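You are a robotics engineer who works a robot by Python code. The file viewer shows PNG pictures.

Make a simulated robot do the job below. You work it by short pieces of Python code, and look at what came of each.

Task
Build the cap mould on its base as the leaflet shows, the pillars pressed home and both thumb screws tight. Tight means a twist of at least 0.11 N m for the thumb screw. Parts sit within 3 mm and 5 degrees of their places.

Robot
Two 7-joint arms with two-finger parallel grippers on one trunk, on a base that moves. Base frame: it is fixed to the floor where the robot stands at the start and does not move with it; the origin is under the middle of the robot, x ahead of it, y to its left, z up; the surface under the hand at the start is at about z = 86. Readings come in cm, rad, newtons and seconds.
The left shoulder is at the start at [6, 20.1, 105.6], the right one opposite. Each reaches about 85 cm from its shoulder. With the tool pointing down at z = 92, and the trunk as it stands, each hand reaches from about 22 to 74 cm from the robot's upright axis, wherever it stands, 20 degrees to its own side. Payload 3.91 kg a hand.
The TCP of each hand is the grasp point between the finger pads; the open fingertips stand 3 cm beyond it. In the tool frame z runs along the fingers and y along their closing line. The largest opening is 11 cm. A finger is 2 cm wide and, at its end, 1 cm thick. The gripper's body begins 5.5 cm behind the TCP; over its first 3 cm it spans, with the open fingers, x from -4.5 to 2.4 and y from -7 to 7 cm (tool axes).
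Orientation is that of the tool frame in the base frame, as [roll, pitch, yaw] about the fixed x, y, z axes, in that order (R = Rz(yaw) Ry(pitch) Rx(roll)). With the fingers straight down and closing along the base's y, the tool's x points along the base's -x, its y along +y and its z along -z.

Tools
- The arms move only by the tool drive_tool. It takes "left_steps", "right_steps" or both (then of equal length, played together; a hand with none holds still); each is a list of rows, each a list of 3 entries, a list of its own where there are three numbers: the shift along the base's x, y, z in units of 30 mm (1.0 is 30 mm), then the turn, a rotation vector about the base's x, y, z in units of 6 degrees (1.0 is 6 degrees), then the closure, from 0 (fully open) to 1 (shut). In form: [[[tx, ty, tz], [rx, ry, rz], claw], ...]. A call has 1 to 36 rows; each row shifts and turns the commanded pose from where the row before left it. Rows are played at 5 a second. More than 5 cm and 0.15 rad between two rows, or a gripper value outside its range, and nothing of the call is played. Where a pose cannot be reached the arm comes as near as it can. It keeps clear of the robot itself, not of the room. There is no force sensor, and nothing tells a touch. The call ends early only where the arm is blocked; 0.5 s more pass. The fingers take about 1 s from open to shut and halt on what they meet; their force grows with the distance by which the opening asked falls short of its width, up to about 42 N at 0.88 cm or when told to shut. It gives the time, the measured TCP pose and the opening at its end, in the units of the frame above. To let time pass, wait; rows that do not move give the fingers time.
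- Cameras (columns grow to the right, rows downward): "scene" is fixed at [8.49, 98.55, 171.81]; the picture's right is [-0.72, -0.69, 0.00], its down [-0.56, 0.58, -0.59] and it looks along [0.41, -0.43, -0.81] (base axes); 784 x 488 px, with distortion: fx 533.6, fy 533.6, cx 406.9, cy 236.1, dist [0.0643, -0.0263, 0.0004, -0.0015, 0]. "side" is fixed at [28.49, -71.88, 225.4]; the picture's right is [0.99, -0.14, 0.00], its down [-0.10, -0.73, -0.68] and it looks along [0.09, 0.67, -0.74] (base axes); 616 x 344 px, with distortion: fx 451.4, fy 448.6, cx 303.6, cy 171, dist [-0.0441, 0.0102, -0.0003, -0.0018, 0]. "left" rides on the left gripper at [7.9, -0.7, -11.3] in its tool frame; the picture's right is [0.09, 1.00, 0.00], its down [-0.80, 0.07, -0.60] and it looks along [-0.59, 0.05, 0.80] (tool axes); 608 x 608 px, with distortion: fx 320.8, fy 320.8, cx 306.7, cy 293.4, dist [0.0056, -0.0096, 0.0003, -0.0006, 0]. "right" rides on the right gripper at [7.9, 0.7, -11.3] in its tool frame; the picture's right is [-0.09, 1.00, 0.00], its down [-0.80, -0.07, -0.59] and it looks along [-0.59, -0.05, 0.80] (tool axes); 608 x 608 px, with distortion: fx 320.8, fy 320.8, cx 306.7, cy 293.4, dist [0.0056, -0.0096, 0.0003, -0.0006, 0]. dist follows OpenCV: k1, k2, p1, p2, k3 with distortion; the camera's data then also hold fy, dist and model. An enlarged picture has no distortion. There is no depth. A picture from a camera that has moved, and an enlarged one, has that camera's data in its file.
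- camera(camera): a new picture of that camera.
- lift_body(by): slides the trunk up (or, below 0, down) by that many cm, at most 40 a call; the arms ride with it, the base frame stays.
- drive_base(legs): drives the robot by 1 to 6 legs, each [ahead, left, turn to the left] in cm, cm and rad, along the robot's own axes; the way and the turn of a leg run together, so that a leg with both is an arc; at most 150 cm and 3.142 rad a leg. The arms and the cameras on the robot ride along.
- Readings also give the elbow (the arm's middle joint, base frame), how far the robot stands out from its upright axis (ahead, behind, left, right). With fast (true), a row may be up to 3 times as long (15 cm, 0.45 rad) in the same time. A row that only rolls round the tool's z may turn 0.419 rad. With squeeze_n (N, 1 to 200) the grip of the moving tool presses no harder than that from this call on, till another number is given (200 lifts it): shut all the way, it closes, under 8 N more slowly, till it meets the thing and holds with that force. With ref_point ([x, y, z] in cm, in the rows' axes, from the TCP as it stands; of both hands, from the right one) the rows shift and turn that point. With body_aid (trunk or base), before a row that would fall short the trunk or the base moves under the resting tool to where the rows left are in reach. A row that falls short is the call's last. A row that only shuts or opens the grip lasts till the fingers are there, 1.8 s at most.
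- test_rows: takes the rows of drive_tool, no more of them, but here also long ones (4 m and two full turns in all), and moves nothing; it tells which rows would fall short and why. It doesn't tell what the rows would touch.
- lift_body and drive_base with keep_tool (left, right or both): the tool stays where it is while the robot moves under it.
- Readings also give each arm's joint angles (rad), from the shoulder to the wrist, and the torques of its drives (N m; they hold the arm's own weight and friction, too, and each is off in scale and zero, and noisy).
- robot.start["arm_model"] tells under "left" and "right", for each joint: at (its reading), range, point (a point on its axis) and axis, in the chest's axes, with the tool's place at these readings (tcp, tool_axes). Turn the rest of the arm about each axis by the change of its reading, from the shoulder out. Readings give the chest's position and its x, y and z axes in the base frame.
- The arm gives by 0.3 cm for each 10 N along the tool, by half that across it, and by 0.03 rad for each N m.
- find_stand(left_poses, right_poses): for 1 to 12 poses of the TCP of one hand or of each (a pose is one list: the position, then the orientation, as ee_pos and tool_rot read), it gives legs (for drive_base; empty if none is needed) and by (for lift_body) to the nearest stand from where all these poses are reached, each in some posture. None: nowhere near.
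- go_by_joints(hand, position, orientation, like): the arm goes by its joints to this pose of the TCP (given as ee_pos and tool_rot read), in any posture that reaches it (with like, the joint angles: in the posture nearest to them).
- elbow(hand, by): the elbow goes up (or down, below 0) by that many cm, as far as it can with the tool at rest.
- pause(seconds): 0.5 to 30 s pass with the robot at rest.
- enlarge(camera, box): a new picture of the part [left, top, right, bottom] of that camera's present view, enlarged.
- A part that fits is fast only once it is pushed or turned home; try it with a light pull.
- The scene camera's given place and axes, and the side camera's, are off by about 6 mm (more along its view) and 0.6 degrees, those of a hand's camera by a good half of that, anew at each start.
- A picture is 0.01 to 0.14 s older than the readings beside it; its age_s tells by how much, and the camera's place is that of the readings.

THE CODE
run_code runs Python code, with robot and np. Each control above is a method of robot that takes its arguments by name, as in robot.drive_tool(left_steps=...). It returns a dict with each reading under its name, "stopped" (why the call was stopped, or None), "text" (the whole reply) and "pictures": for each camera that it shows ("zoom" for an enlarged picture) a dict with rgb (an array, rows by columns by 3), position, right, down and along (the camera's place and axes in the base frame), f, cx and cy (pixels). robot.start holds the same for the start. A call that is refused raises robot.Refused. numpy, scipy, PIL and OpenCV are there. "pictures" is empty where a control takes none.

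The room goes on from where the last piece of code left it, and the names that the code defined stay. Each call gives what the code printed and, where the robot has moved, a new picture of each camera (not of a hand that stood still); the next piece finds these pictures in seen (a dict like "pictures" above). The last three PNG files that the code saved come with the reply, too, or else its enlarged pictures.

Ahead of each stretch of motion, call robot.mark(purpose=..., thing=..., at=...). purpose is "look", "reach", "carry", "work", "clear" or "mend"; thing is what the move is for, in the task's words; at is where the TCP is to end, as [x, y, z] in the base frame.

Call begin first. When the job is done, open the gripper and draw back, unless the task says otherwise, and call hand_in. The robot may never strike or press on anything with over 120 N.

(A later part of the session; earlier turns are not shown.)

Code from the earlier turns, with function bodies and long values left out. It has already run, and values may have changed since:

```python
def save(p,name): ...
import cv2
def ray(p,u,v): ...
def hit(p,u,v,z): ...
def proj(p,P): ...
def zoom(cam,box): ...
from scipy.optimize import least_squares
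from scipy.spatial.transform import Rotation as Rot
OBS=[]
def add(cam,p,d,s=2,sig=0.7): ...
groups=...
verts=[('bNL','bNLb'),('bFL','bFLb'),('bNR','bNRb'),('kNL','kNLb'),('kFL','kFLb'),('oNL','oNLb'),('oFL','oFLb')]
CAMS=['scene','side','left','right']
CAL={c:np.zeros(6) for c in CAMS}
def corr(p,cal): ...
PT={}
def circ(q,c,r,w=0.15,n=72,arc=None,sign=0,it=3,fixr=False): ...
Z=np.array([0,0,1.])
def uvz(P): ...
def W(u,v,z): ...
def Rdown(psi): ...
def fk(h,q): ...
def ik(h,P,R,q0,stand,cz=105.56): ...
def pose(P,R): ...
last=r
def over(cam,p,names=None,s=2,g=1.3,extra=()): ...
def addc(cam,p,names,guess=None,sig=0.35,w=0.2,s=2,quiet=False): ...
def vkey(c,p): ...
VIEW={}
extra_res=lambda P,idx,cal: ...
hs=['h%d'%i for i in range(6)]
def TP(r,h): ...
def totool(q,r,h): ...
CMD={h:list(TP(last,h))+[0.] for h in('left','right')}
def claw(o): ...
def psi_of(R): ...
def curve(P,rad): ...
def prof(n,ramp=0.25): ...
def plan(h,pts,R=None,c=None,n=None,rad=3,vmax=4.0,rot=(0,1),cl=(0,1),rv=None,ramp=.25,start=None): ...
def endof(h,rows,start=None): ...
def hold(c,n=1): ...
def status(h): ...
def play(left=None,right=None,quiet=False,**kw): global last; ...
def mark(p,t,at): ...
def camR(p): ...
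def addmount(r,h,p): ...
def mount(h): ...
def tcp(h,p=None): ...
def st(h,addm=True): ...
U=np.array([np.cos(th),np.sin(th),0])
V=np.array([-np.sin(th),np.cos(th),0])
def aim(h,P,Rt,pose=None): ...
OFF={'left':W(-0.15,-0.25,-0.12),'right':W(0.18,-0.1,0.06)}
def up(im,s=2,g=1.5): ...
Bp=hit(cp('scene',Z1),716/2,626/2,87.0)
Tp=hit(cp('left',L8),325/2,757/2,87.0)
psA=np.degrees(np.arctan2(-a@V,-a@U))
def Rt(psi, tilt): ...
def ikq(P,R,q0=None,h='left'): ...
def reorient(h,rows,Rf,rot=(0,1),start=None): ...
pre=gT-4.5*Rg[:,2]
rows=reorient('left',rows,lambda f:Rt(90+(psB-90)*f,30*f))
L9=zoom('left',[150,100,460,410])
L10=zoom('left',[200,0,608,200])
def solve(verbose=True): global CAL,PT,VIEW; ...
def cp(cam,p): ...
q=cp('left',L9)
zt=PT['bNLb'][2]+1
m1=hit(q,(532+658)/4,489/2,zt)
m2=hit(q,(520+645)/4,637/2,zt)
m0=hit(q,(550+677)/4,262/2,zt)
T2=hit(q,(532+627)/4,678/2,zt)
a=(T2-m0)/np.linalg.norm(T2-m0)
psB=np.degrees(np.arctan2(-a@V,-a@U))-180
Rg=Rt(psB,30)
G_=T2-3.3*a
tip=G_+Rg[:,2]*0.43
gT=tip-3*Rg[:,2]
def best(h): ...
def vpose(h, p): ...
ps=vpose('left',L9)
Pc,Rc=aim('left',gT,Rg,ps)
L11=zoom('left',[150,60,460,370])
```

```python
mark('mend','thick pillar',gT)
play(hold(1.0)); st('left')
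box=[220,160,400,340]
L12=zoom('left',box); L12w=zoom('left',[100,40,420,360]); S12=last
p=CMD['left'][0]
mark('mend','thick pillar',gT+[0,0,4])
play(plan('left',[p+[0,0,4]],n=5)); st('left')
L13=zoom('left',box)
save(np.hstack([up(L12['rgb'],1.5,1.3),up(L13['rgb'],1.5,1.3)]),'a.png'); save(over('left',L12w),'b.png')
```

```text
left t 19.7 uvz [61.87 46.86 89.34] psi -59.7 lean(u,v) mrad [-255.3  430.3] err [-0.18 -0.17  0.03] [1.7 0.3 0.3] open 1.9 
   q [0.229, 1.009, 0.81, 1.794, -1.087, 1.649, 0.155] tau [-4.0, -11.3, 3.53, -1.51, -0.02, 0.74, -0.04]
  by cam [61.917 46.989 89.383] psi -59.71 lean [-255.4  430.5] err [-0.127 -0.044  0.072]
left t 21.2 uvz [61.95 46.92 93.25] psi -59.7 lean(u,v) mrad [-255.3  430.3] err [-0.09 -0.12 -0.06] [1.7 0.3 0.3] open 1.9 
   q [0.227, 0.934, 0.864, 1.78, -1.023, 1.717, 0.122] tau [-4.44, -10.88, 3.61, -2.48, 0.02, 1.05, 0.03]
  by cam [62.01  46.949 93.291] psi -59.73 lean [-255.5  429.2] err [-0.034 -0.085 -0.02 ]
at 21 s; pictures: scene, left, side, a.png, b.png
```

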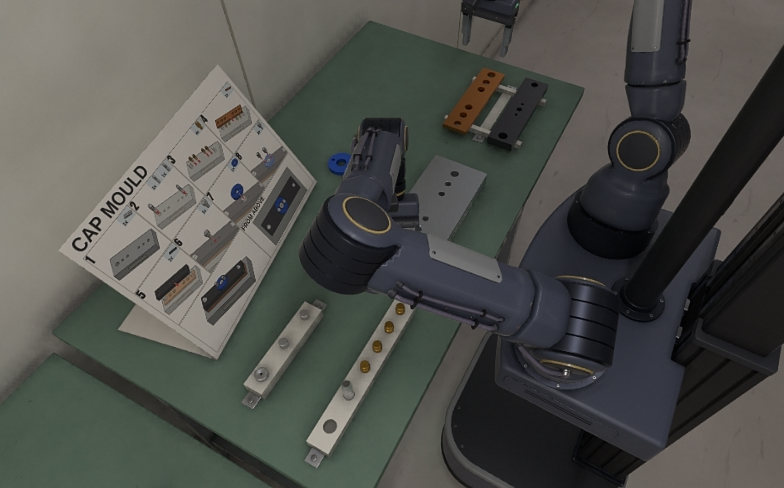

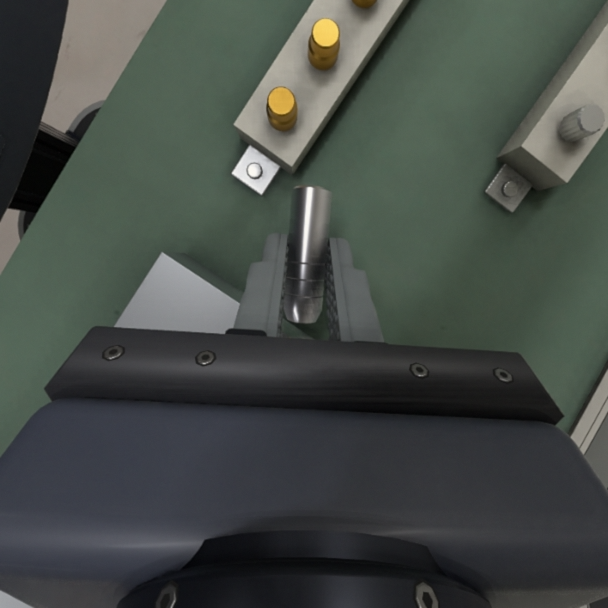

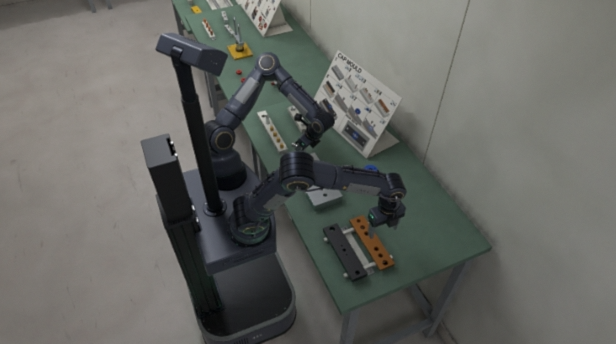

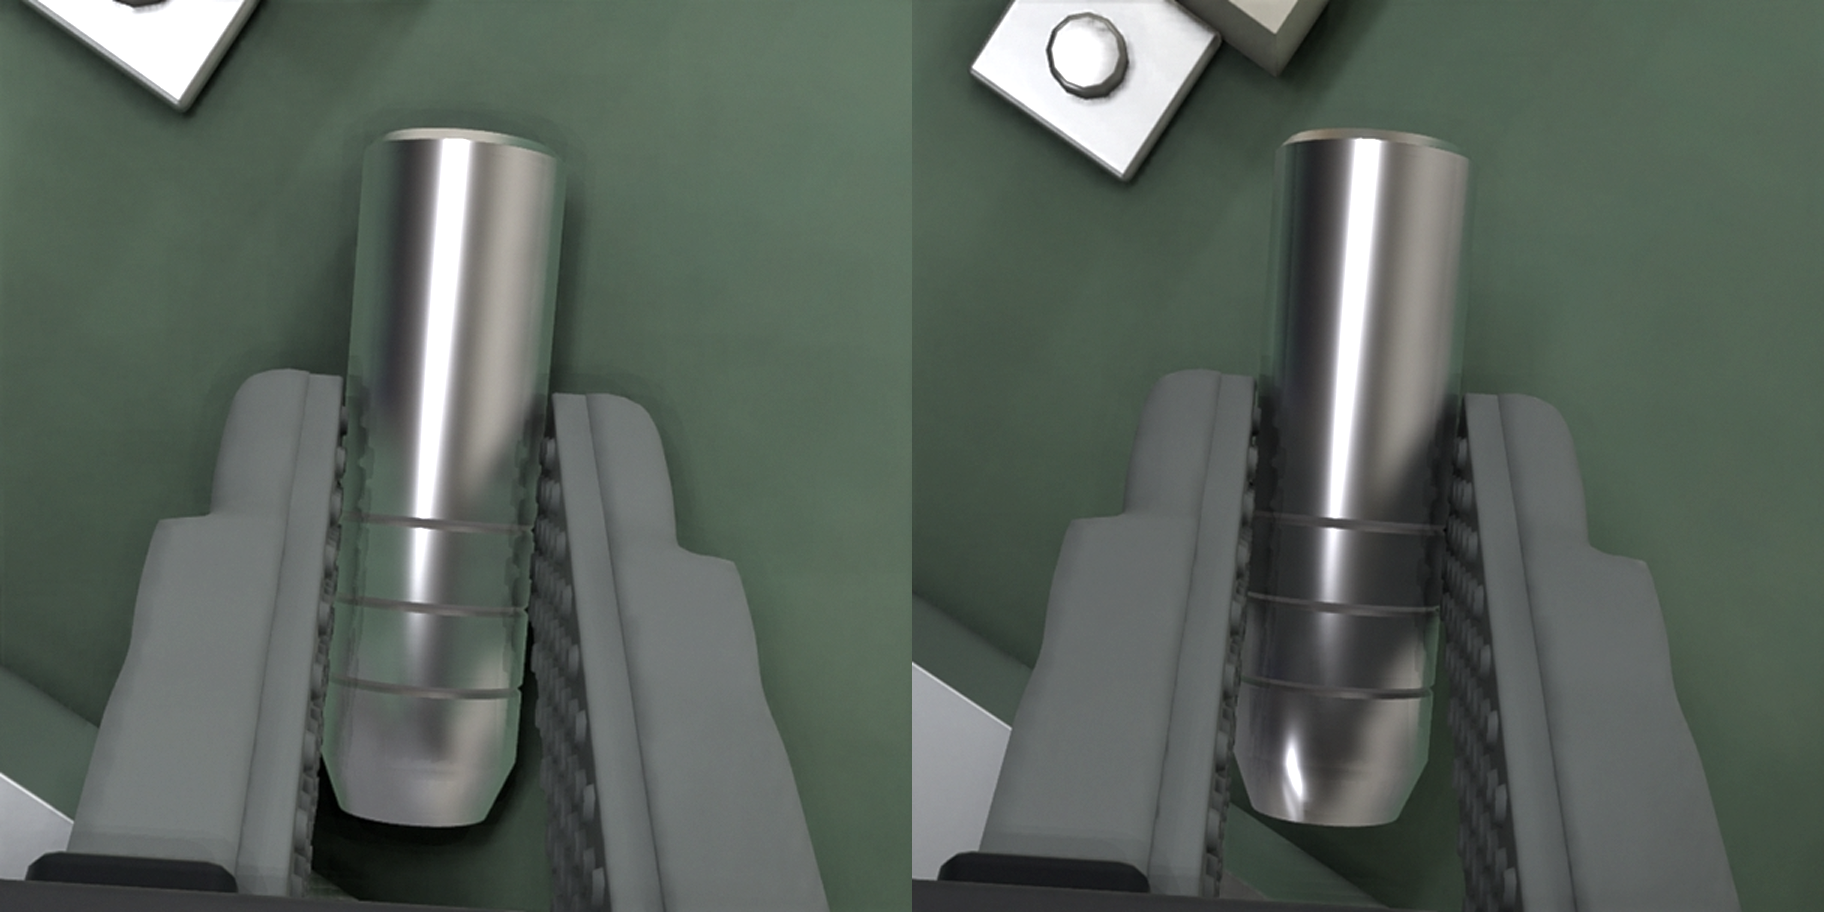

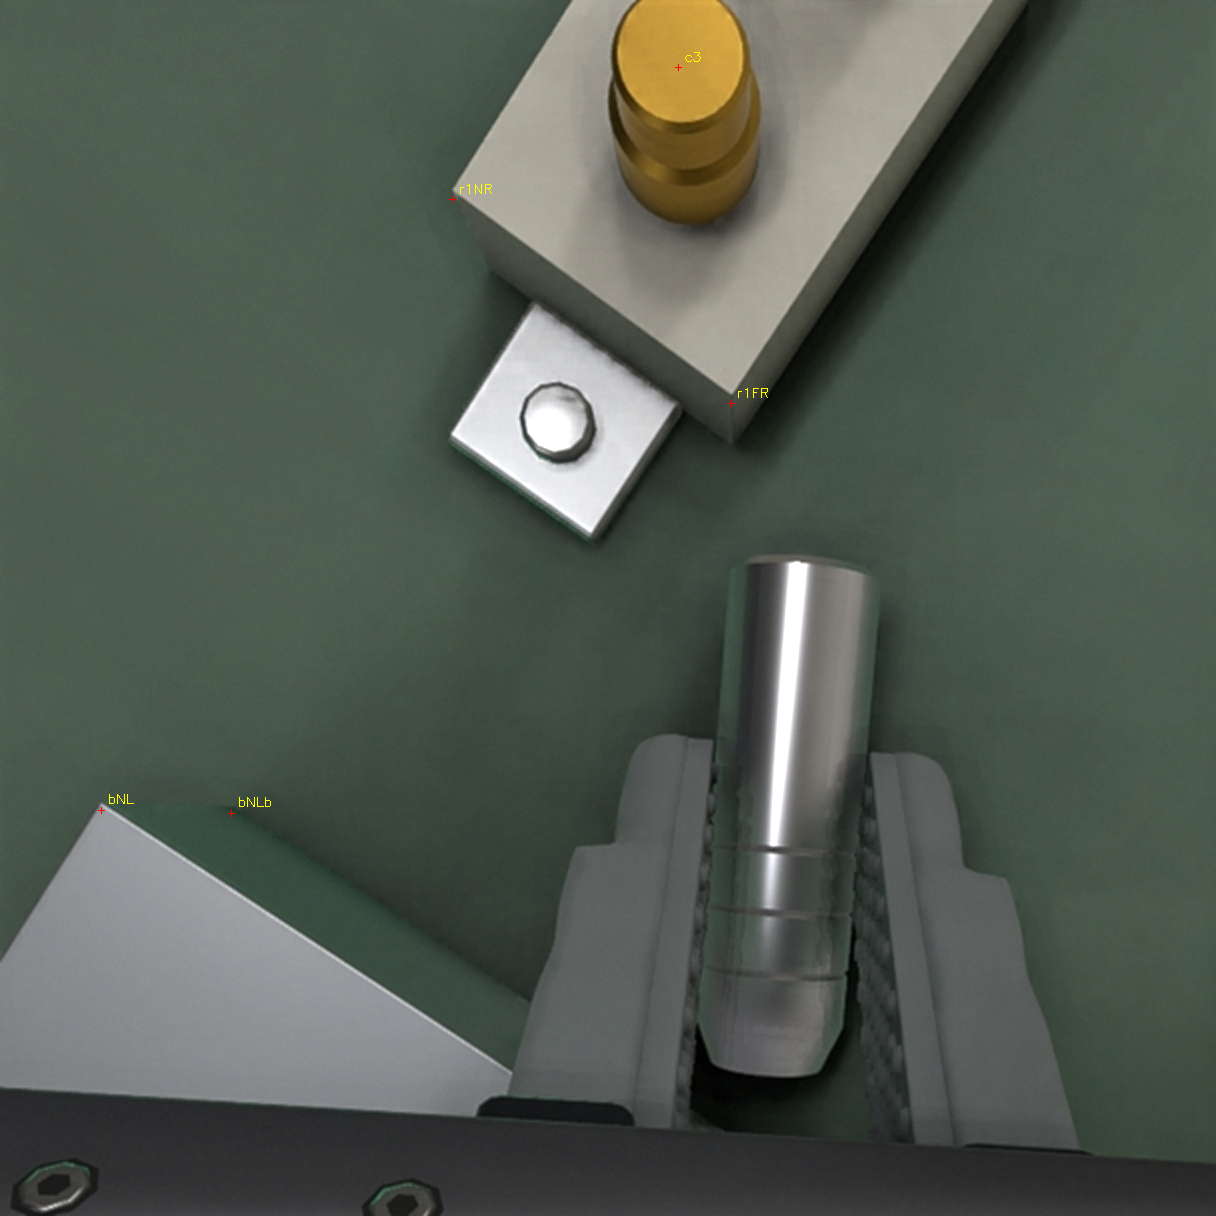

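```python
def refine(cam,obs,sr=0.001,sp=0.06):
    """obs: list of (pic,worldpoint,u,v) from one standstill; stores the view's correction"""
    def f(x):
        r=[]
        for p,P,u,v in obs: r+=list((proj(corr(p,CAL[cam]+x),P)-[u,v])/0.5*900/max(p['f'],900))
        return np.r_[r,x[:3]/sp,x[3:]/sr]
    s=least_squares(f,np.zeros(6),x_scale=[.05]*3+[.001]*3,loss='soft_l1',f_scale=2); VIEW[vkey(cam,obs[0][0])]=s.x
    print('view',s.x[:3].round(3),(s.x[3:]*1e3).round(1),'res',f(s.x)[:-6].round(1))
def ob(p,d,s=2): return [(p,PT[n],(u+.5)/s-.5,(v+.5)/s-.5) for n,(u,v) in d.items()]
refine('left',ob(L12w,dict(bNL=(102,803),r1NR=(452,190),r1FR=(733,394),c3=(681,55),bNLb=(232,806))))
q=cp('left',L12); pos,R=vpose('left',L12); zt=PT['bNLb'][2]+1
eb=hit(q,(364+567)/3,160/1.5,zt); et=hit(q,(322+516)/3,757/1.5,zt); tt=hit(q,(342+489)/3,815/1.5,zt)
print('width',np.linalg.norm(hit(q,364/1.5,153/1.5,zt)-hit(q,567/1.5,167/1.5,zt)),np.linalg.norm(hit(q,322/1.5,751/1.5,zt)-hit(q,516/1.5,763/1.5,zt)), np.linalg.norm(tt-eb))
ax=(eb-et)/np.linalg.norm(eb-et); ax_t=R.T@ax; B_t=R.T@(eb+0.08*ax-pos); print(uvz(pos),ax_t,B_t)
g_t=B_t-3.3*ax_t
Rp=Rt(-98,-60); Rp=Rot.align_vectors([[0,0,-1]],[Rp@ax_t])[0].as_matrix()@Rp
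def rows_from(h,poses,cs):
    p,R,_=CMD[h]; rows=[]
    for (P,Q),c in zip(poses,cs):
        rows.append([list(map(float,(P-p)/3)),list(map(float,np.degrees(Rot.from_matrix(Q@R.T).as_rotvec())/6)),float(c)]); p,R=P,Q
    return rows
OFF['left']=W(-0.1,-0.12,-0.03)
p0_,R0_,_=CMD['left']; G0=p0_+R0_@g_t; G1=PT['h0']+[0,0,0.7+3.3]-OFF['left']
o,s=curve([G0,G0+[0,0,5],G1+[0,0,2.5],G1],3); n=18; f=prof(n)
Gs=np.stack([np.interp(f*s[-1],s,o[:,k]) for k in range(3)],-1); rv=Rot.from_matrix(Rp@R0_.T).as_rotvec()
fr=np.r_[prof(15,.15),1,1,1]; Rs=[Rot.from_rotvec(rv*x).as_matrix()@R0_ for x in fr]
rows=rows_from('left',[(G-Q@g_t,Q) for G,Q in zip(Gs,Rs)],[1]*n)
print(np.array([uvz(G+3.3*Q@ax_t) for G,Q in zip(Gs,Rs)]).round(1).tolist())
print(robot.test_rows(left_steps=rows)['text'])
```

```text
view [-0.029  0.073  0.049] [-0.7 -0.3  0.6] res [-0.5 -0.7  1.2 -0.6  0.1  0.3 -0.5  0.6 -0.2  0.6]
width 1.988192312310245 1.978023238219346 6.5171488696652204
[61.937 46.898 89.339] [0.866 0.004 0.5  ] [2.813 0.001 4.246]
[[59.8, 51.0, 91.1], [59.8, 51.0, 91.1], [60.0, 51.0, 91.2], [60.1, 50.9, 91.6], [60.3, 50.8, 92.1], [60.4, 50.4, 92.7], [60.5, 49.7, 93.2], [60.6, 48.6, 93.4], [60.7, 47.5, 93.3], [60.7, 46.2, 93.1], [60.8, 44.9, 93.0], [60.8, 43.6, 92.8], [60.9, 42.3, 92.4], [60.9, 41.3, 91.8], [60.9, 40.9, 91.2], [60.9, 40.8, 90.7], [60.9, 40.8, 90.4], [60.9, 40.8, 90.3]]
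every row is in reach
at 21 s; pictures: scene, side
```

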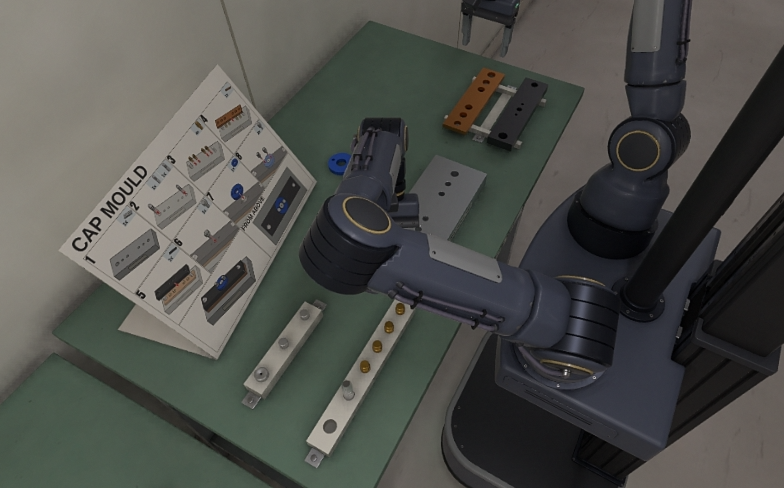

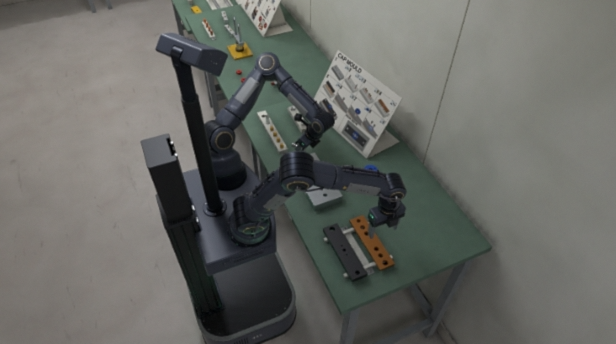

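```python
mark('mend','thick pillar',CMD['left'][0]*0+Gs[-1]-Rs[-1]@g_t)
play(rows); st('left')
L14=zoom('left',box); L14w=zoom('left',[120,40,500,420])
save(over('left',L14),'a.png'); save(over('left',L14w),'b.png')
```

```text
left t 25.0 uvz [61.04 42.86 94.69] psi -97.3 lean(u,v) mrad [-122.8 -856.7] err [-0.17 -0.17 -0.15] [1.5 2.6 1.1] open 1.89 
   q [1.161, 1.353, 1.496, 1.997, -0.763, 1.047, -1.08] tau [-3.15, -9.39, 4.68, 0.32, 0.96, -0.78, -0.03]
  by cam [61.217 42.879 94.693] psi -97.22 lean [-122.  -856.9] err [ 0.012 -0.149 -0.149]
at 25 s; pictures: scene, left, side, a.png, b.png
```

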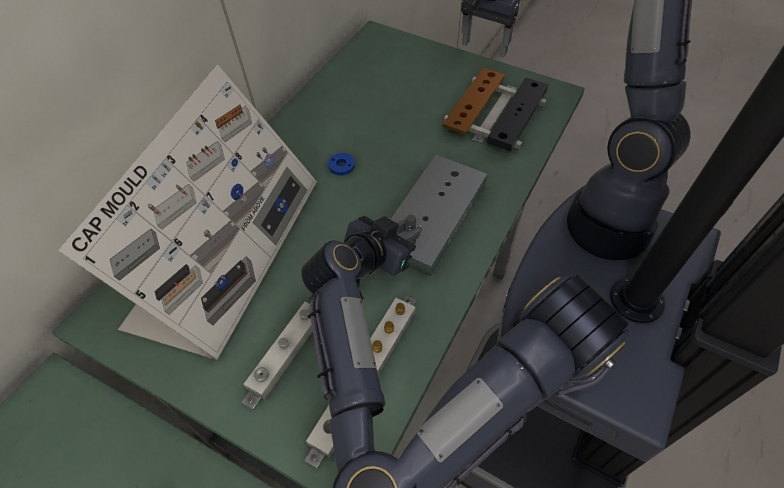

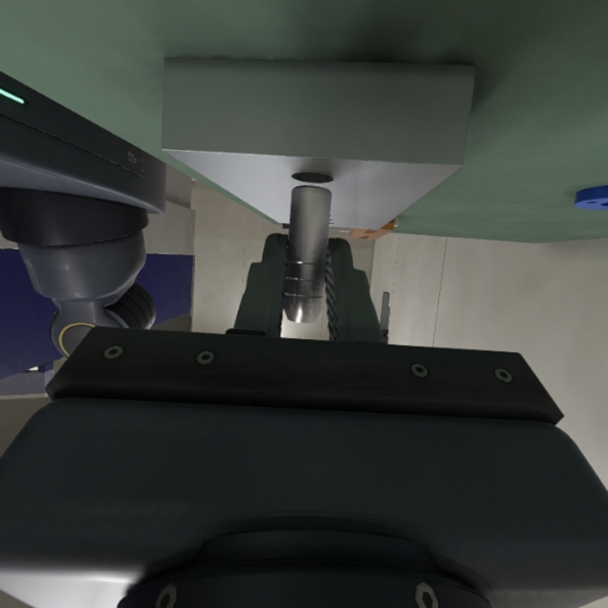

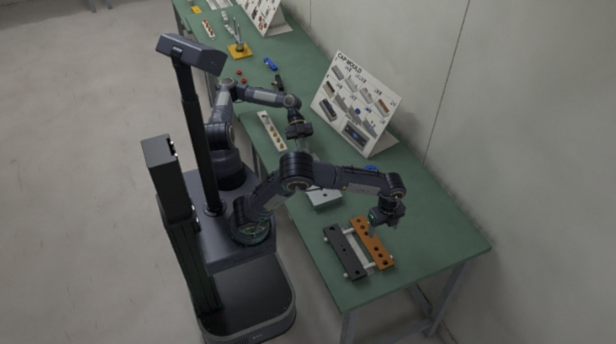

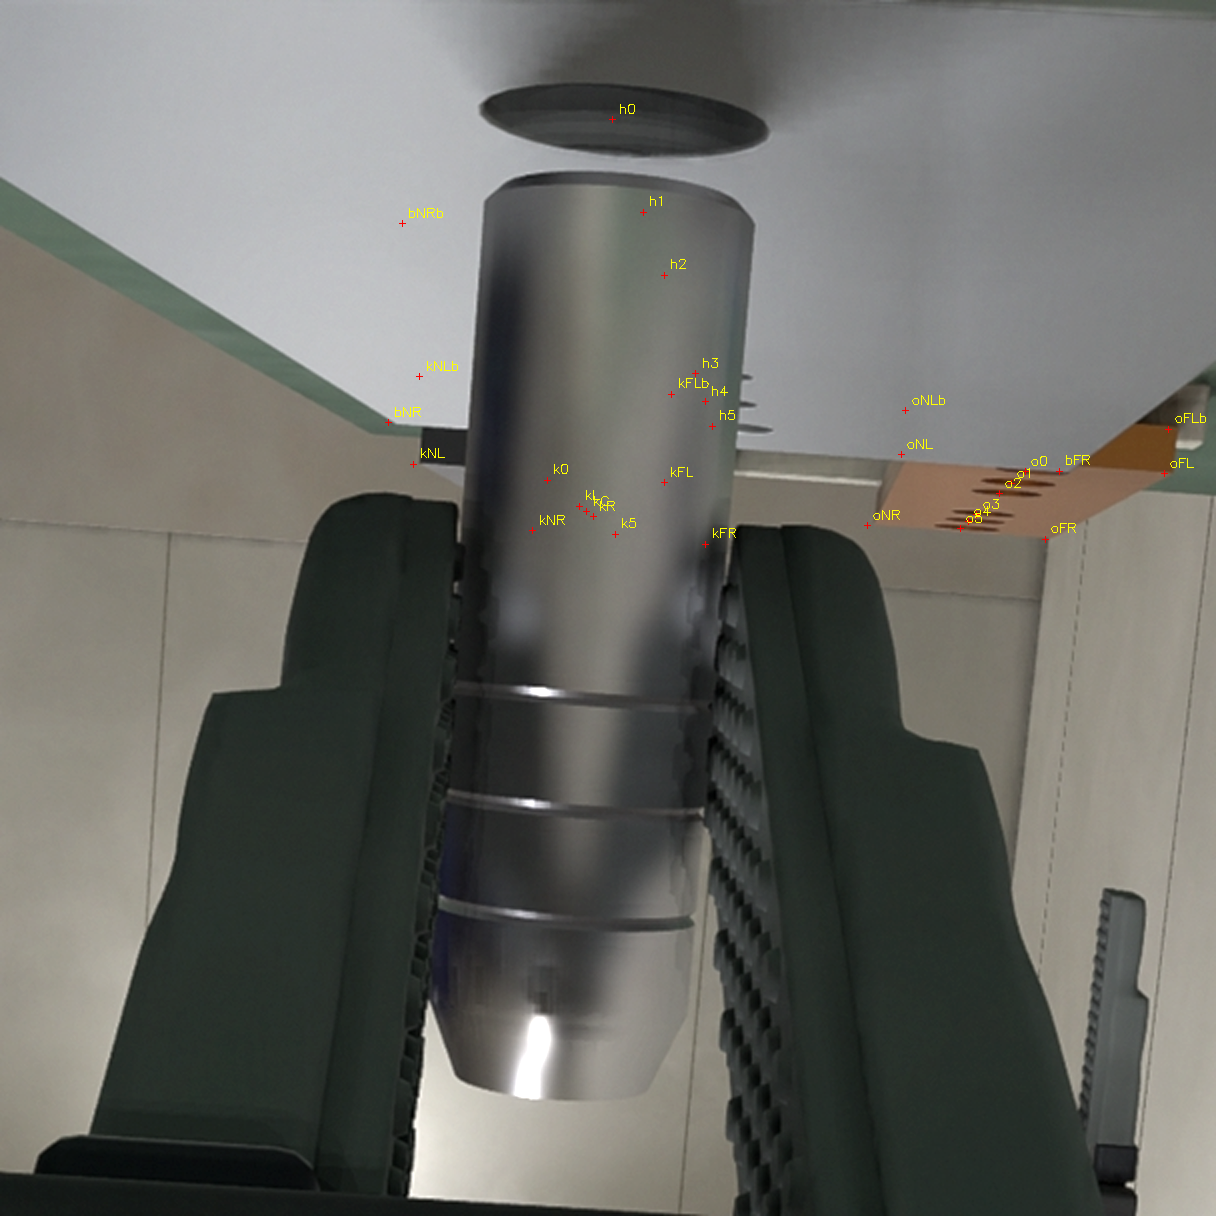

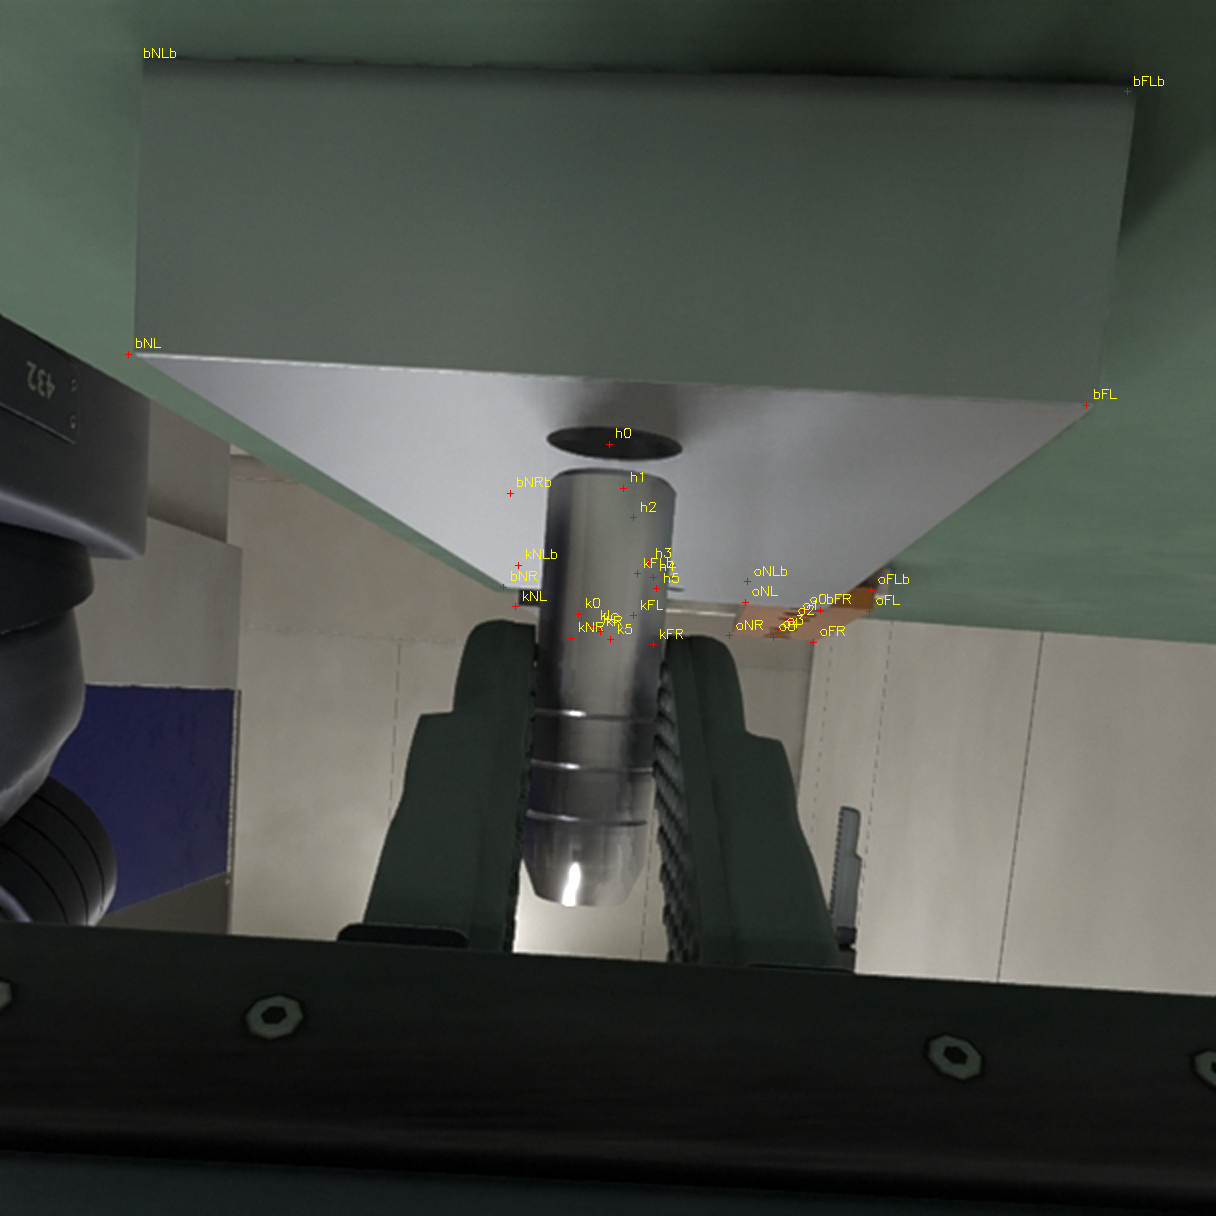

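```python
refine('left',ob(L14w,dict(bNL=(134,353),bFL=(1094,405),bFLb=(1136,89),bNLb=(142,58)))+ob(L14,dict(h0=(624,120),oFL=(1173,471),kNL=(420,463),bFR=(1069,470))))
pos,R=vpose('left',L14); Bw=pos+R@B_t; print('foot-h0',uvz(Bw-PT['h0']),'axis',uvz(R@ax_t))
q=cp('left',L14)
for n_,(u,v) in dict(h=(624,120),eb=((484+755)/2,215),et=((427+690)/2,1008)).items():
    d=ray(q,u/2-.25,v/2-.25); o=q['position']; X=o+d*((Bw-o)@V)/(d@V); print(n_,uvz(X-PT['h0']))
Z4=zoom('scene',[350,190,480,271]); save(over('scene',Z4,extra=[('top',Bw-6.55*R@ax_t),('B',Bw)]),'a.png')
print(circ(cp('scene',Z4),Bw-6.55*R@ax_t,.75),Bw-6.55*R@ax_t,uvz(np.array(last['left_elbow'])))
```

```text
view [-0.043 -0.021  0.036] [-0.8 -2.3 -0.8] res [-0.4 -0.   1.  -0.7  0.3  0.2  0.   4.1 -0.1 -1.4 -0.9  1.   0.4 -0.4 -1.3  0.1]
foot-h0 [ 0.017 -0.058  0.582] axis [-0.003  0.    -1.   ]
h [-0.004 -0.058 -0.002]
eb [ 0.02  -0.058  0.671]
et [ 0.044 -0.058  6.566]
(array([47.779, 55.308, 96.685]), np.float64(0.7467158220455805), np.float64(0.007406820782355994)) [47.781 55.348 96.685] [ 42.656  83.333 102.03 ]
at 25 s; pictures: a.png
```

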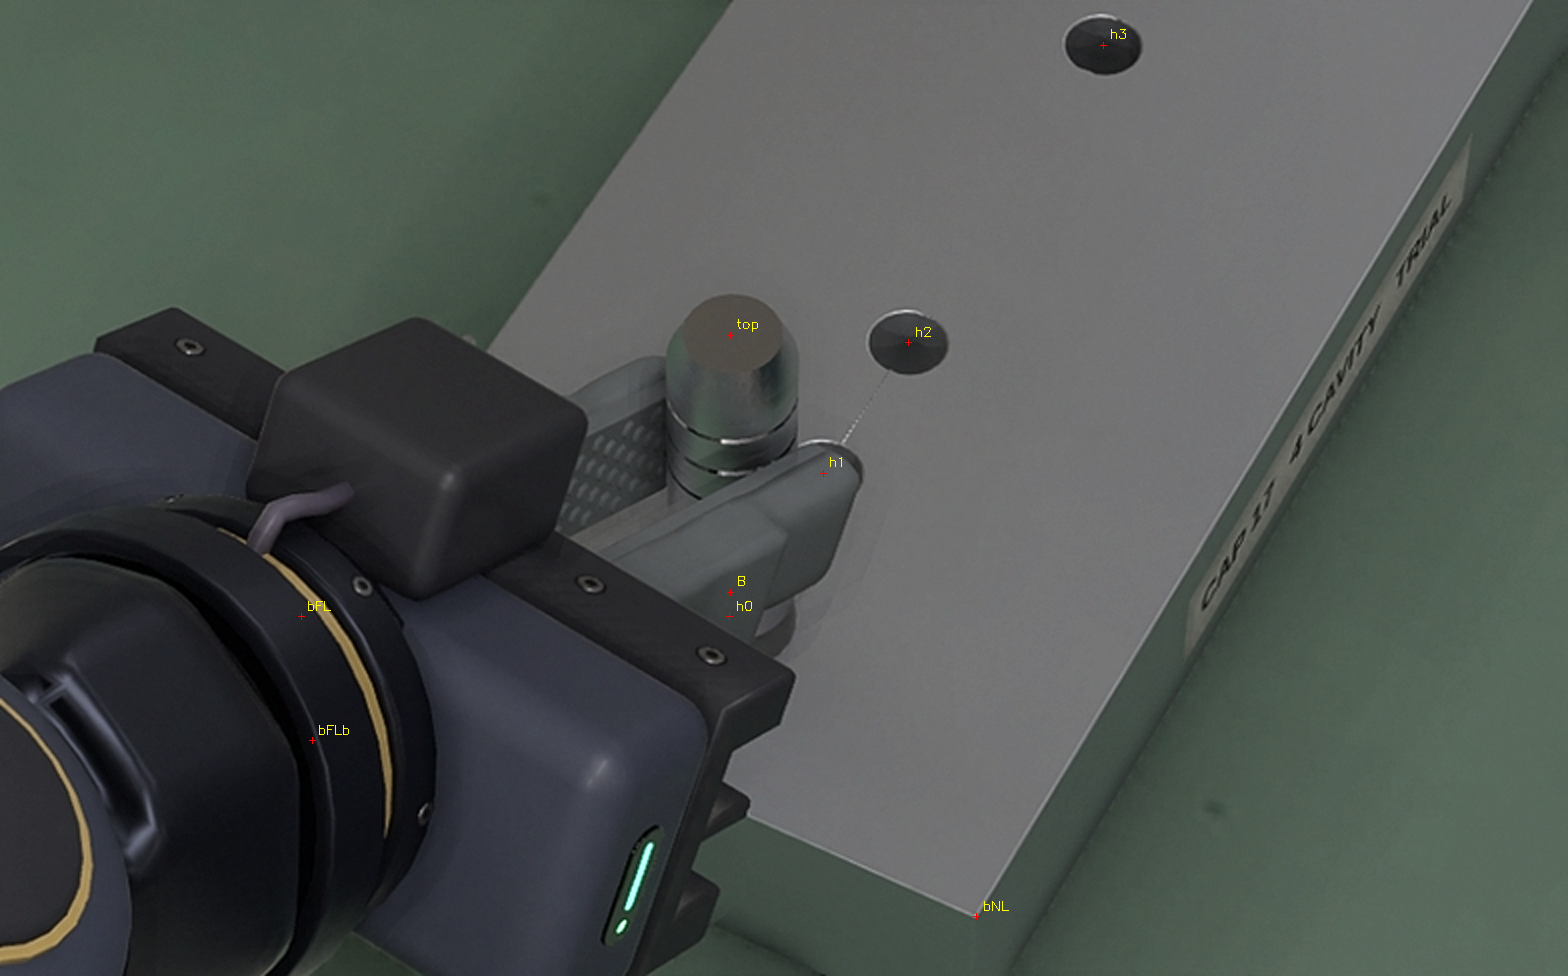

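```python
p=CMD['left'][0]; d=W(-0.02,0.07,0)
mark('mend','thick pillar',pos+d-[0,0,2.5])
rows=plan('left',[p+d-[0,0,.25]],n=1)
rows+=plan('left',[p+d-[0,0,2.5]],n=7,start=endof('left',rows))
play(rows); st('left')
L15=zoom('left',box); Z4=zoom('scene',[350,190,480,271])
pos,R=best('left'); Bw=pos+R@B_t; print('foot-h0',uvz(Bw-PT['h0']))
save(over('left',L15,names=['h0']),'a.png'); save(over('scene',Z4,extra=[('top',Bw-6.55*R@ax_t),('B',Bw)]),'b.png'); print(uvz(np.array(last['left_elbow'])))
```

```text
left t 26.8 uvz [60.79 43.07 92.39] psi -97.4 lean(u,v) mrad [-119.5 -857.1] err [-0.4  -0.03  0.05] [ 1.1 -0.4  3.3] open 1.89 
   q [1.176, 1.396, 1.456, 1.998, -0.81, 1.038, -1.105] tau [-2.57, -9.01, 3.94, 1.65, 0.99, 0.1, -0.02]
  by cam [60.982 42.966 92.303] psi -97.19 lean [-118.2 -857.2] err [-0.203 -0.132 -0.038]
foot-h0 [-0.212  0.115 -1.768]
[ 42.15   83.452 100.41 ]
at 27 s; pictures: scene, left, side, a.png, b.png
```

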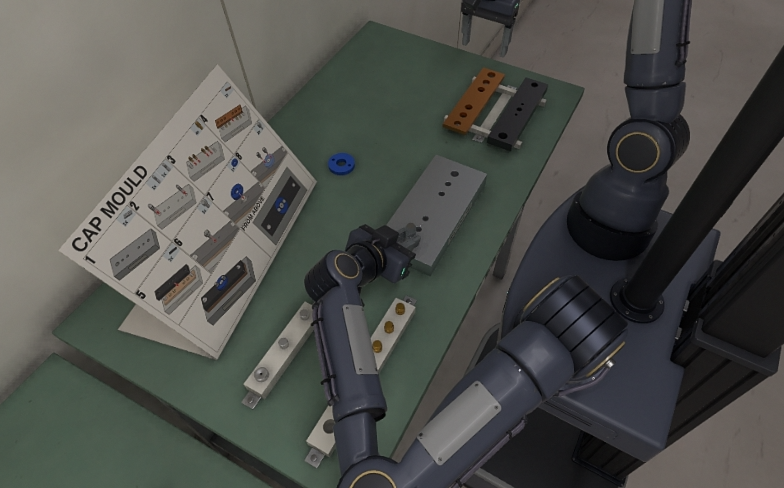

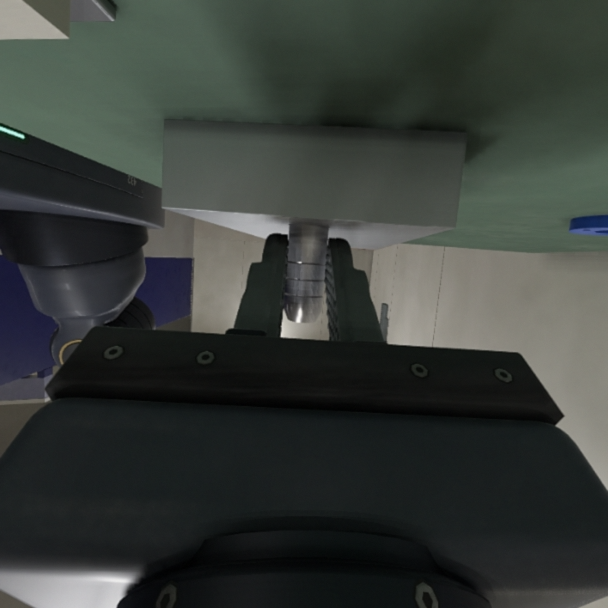

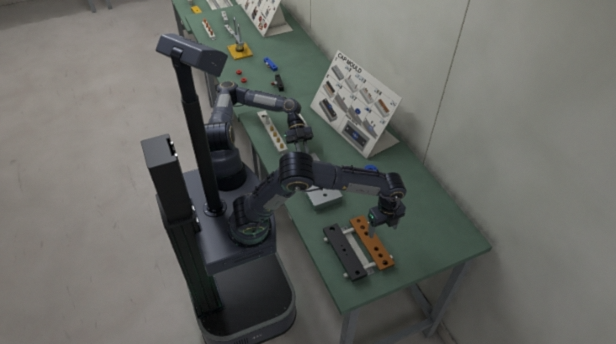

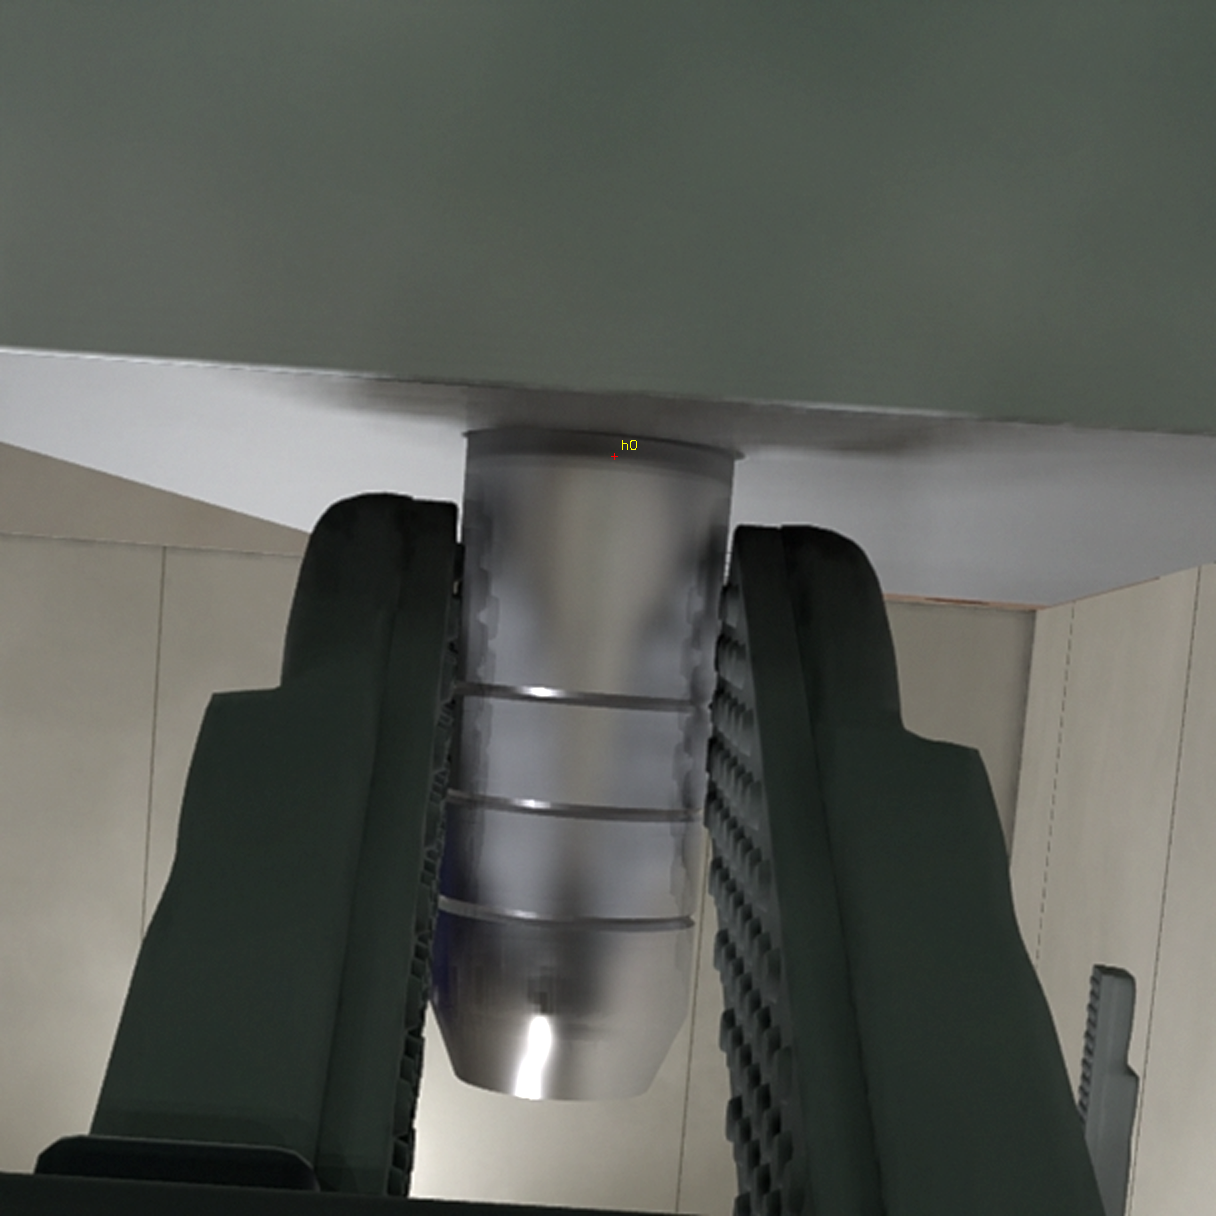

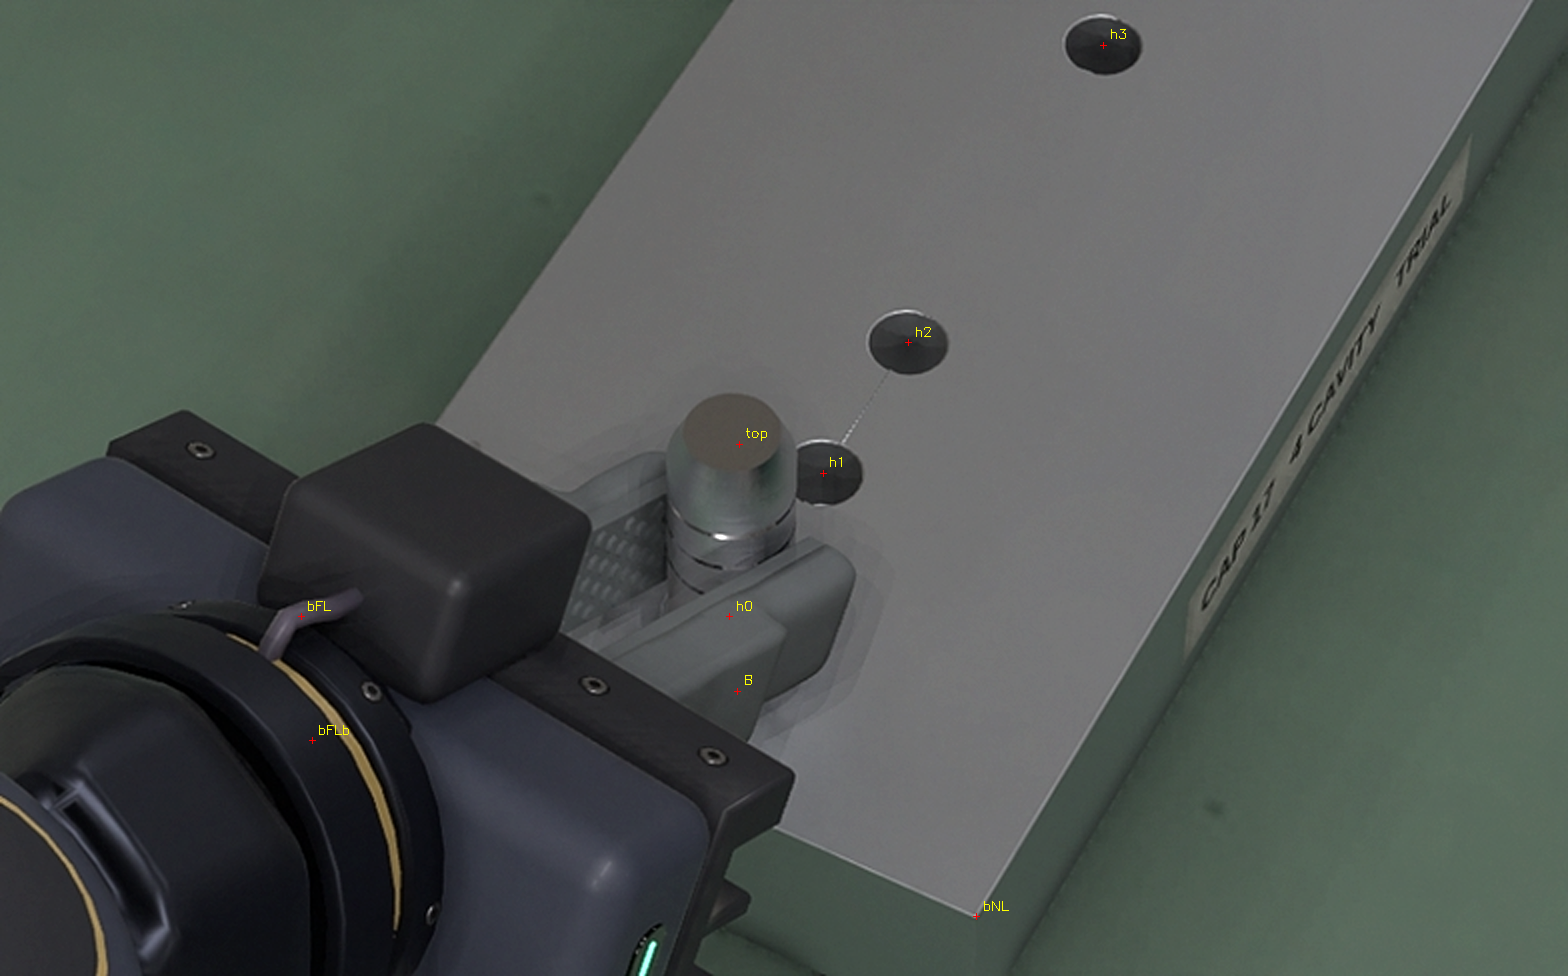

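```python
OFF['left']=W(-0.15,-0.12,-0.04)
p0_,R0_,_=CMD['left']; gt=np.array([0,0,2.5]); G0=p0_+R0_@gt; g=PT['h0']*[1,1,0]+[0,0,94.4]; R1_=Rdown(-90); G1=g-OFF['left']+R1_@gt
n=10; f=prof(n,.2); rv=Rot.from_matrix(R1_@R0_.T).as_rotvec()
poses=[(G0+(G1-G0)*x+Z*0.5*np.sin(np.pi*x)-Rot.from_rotvec(rv*x).as_matrix()@R0_@gt,Rot.from_rotvec(rv*x).as_matrix()@R0_) for x in f]
rows=hold(claw(3.6))+rows_from('left',poses,[claw(3.6)]*n)
print(robot.test_rows(left_steps=rows)['text'])
mark('mend','thick pillar',g); play(rows); st('left'); print(uvz(np.array(last['left_elbow'])))
L16=zoom('left',box); Z4=zoom('scene',[350,190,480,271])
save(over('left',L16,extra=[('top',PT['h0']+[0,0,4.8])]),'a.png')
```

```text
every row is in reach
left t 29.8 uvz [60.74 40.58 94.44] psi -90.2 lean(u,v) mrad [ 0.6 -1. ] err [-0.18 -0.2  -0.  ] [-1.  -0.6 -2.7] open 3.57 
   q [0.41, 0.829, 1.129, 2.005, -1.07, 1.292, -0.29] tau [-3.48, -9.21, 3.42, -2.53, 0.06, 0.07, -0.05]
  by cam [60.922 40.602 94.476] psi -90.14 lean [-0.5 -2.9] err [ 0.    -0.18   0.036]
[ 52.05   69.621 123.29 ]
at 30 s; pictures: scene, left, side, a.png
```

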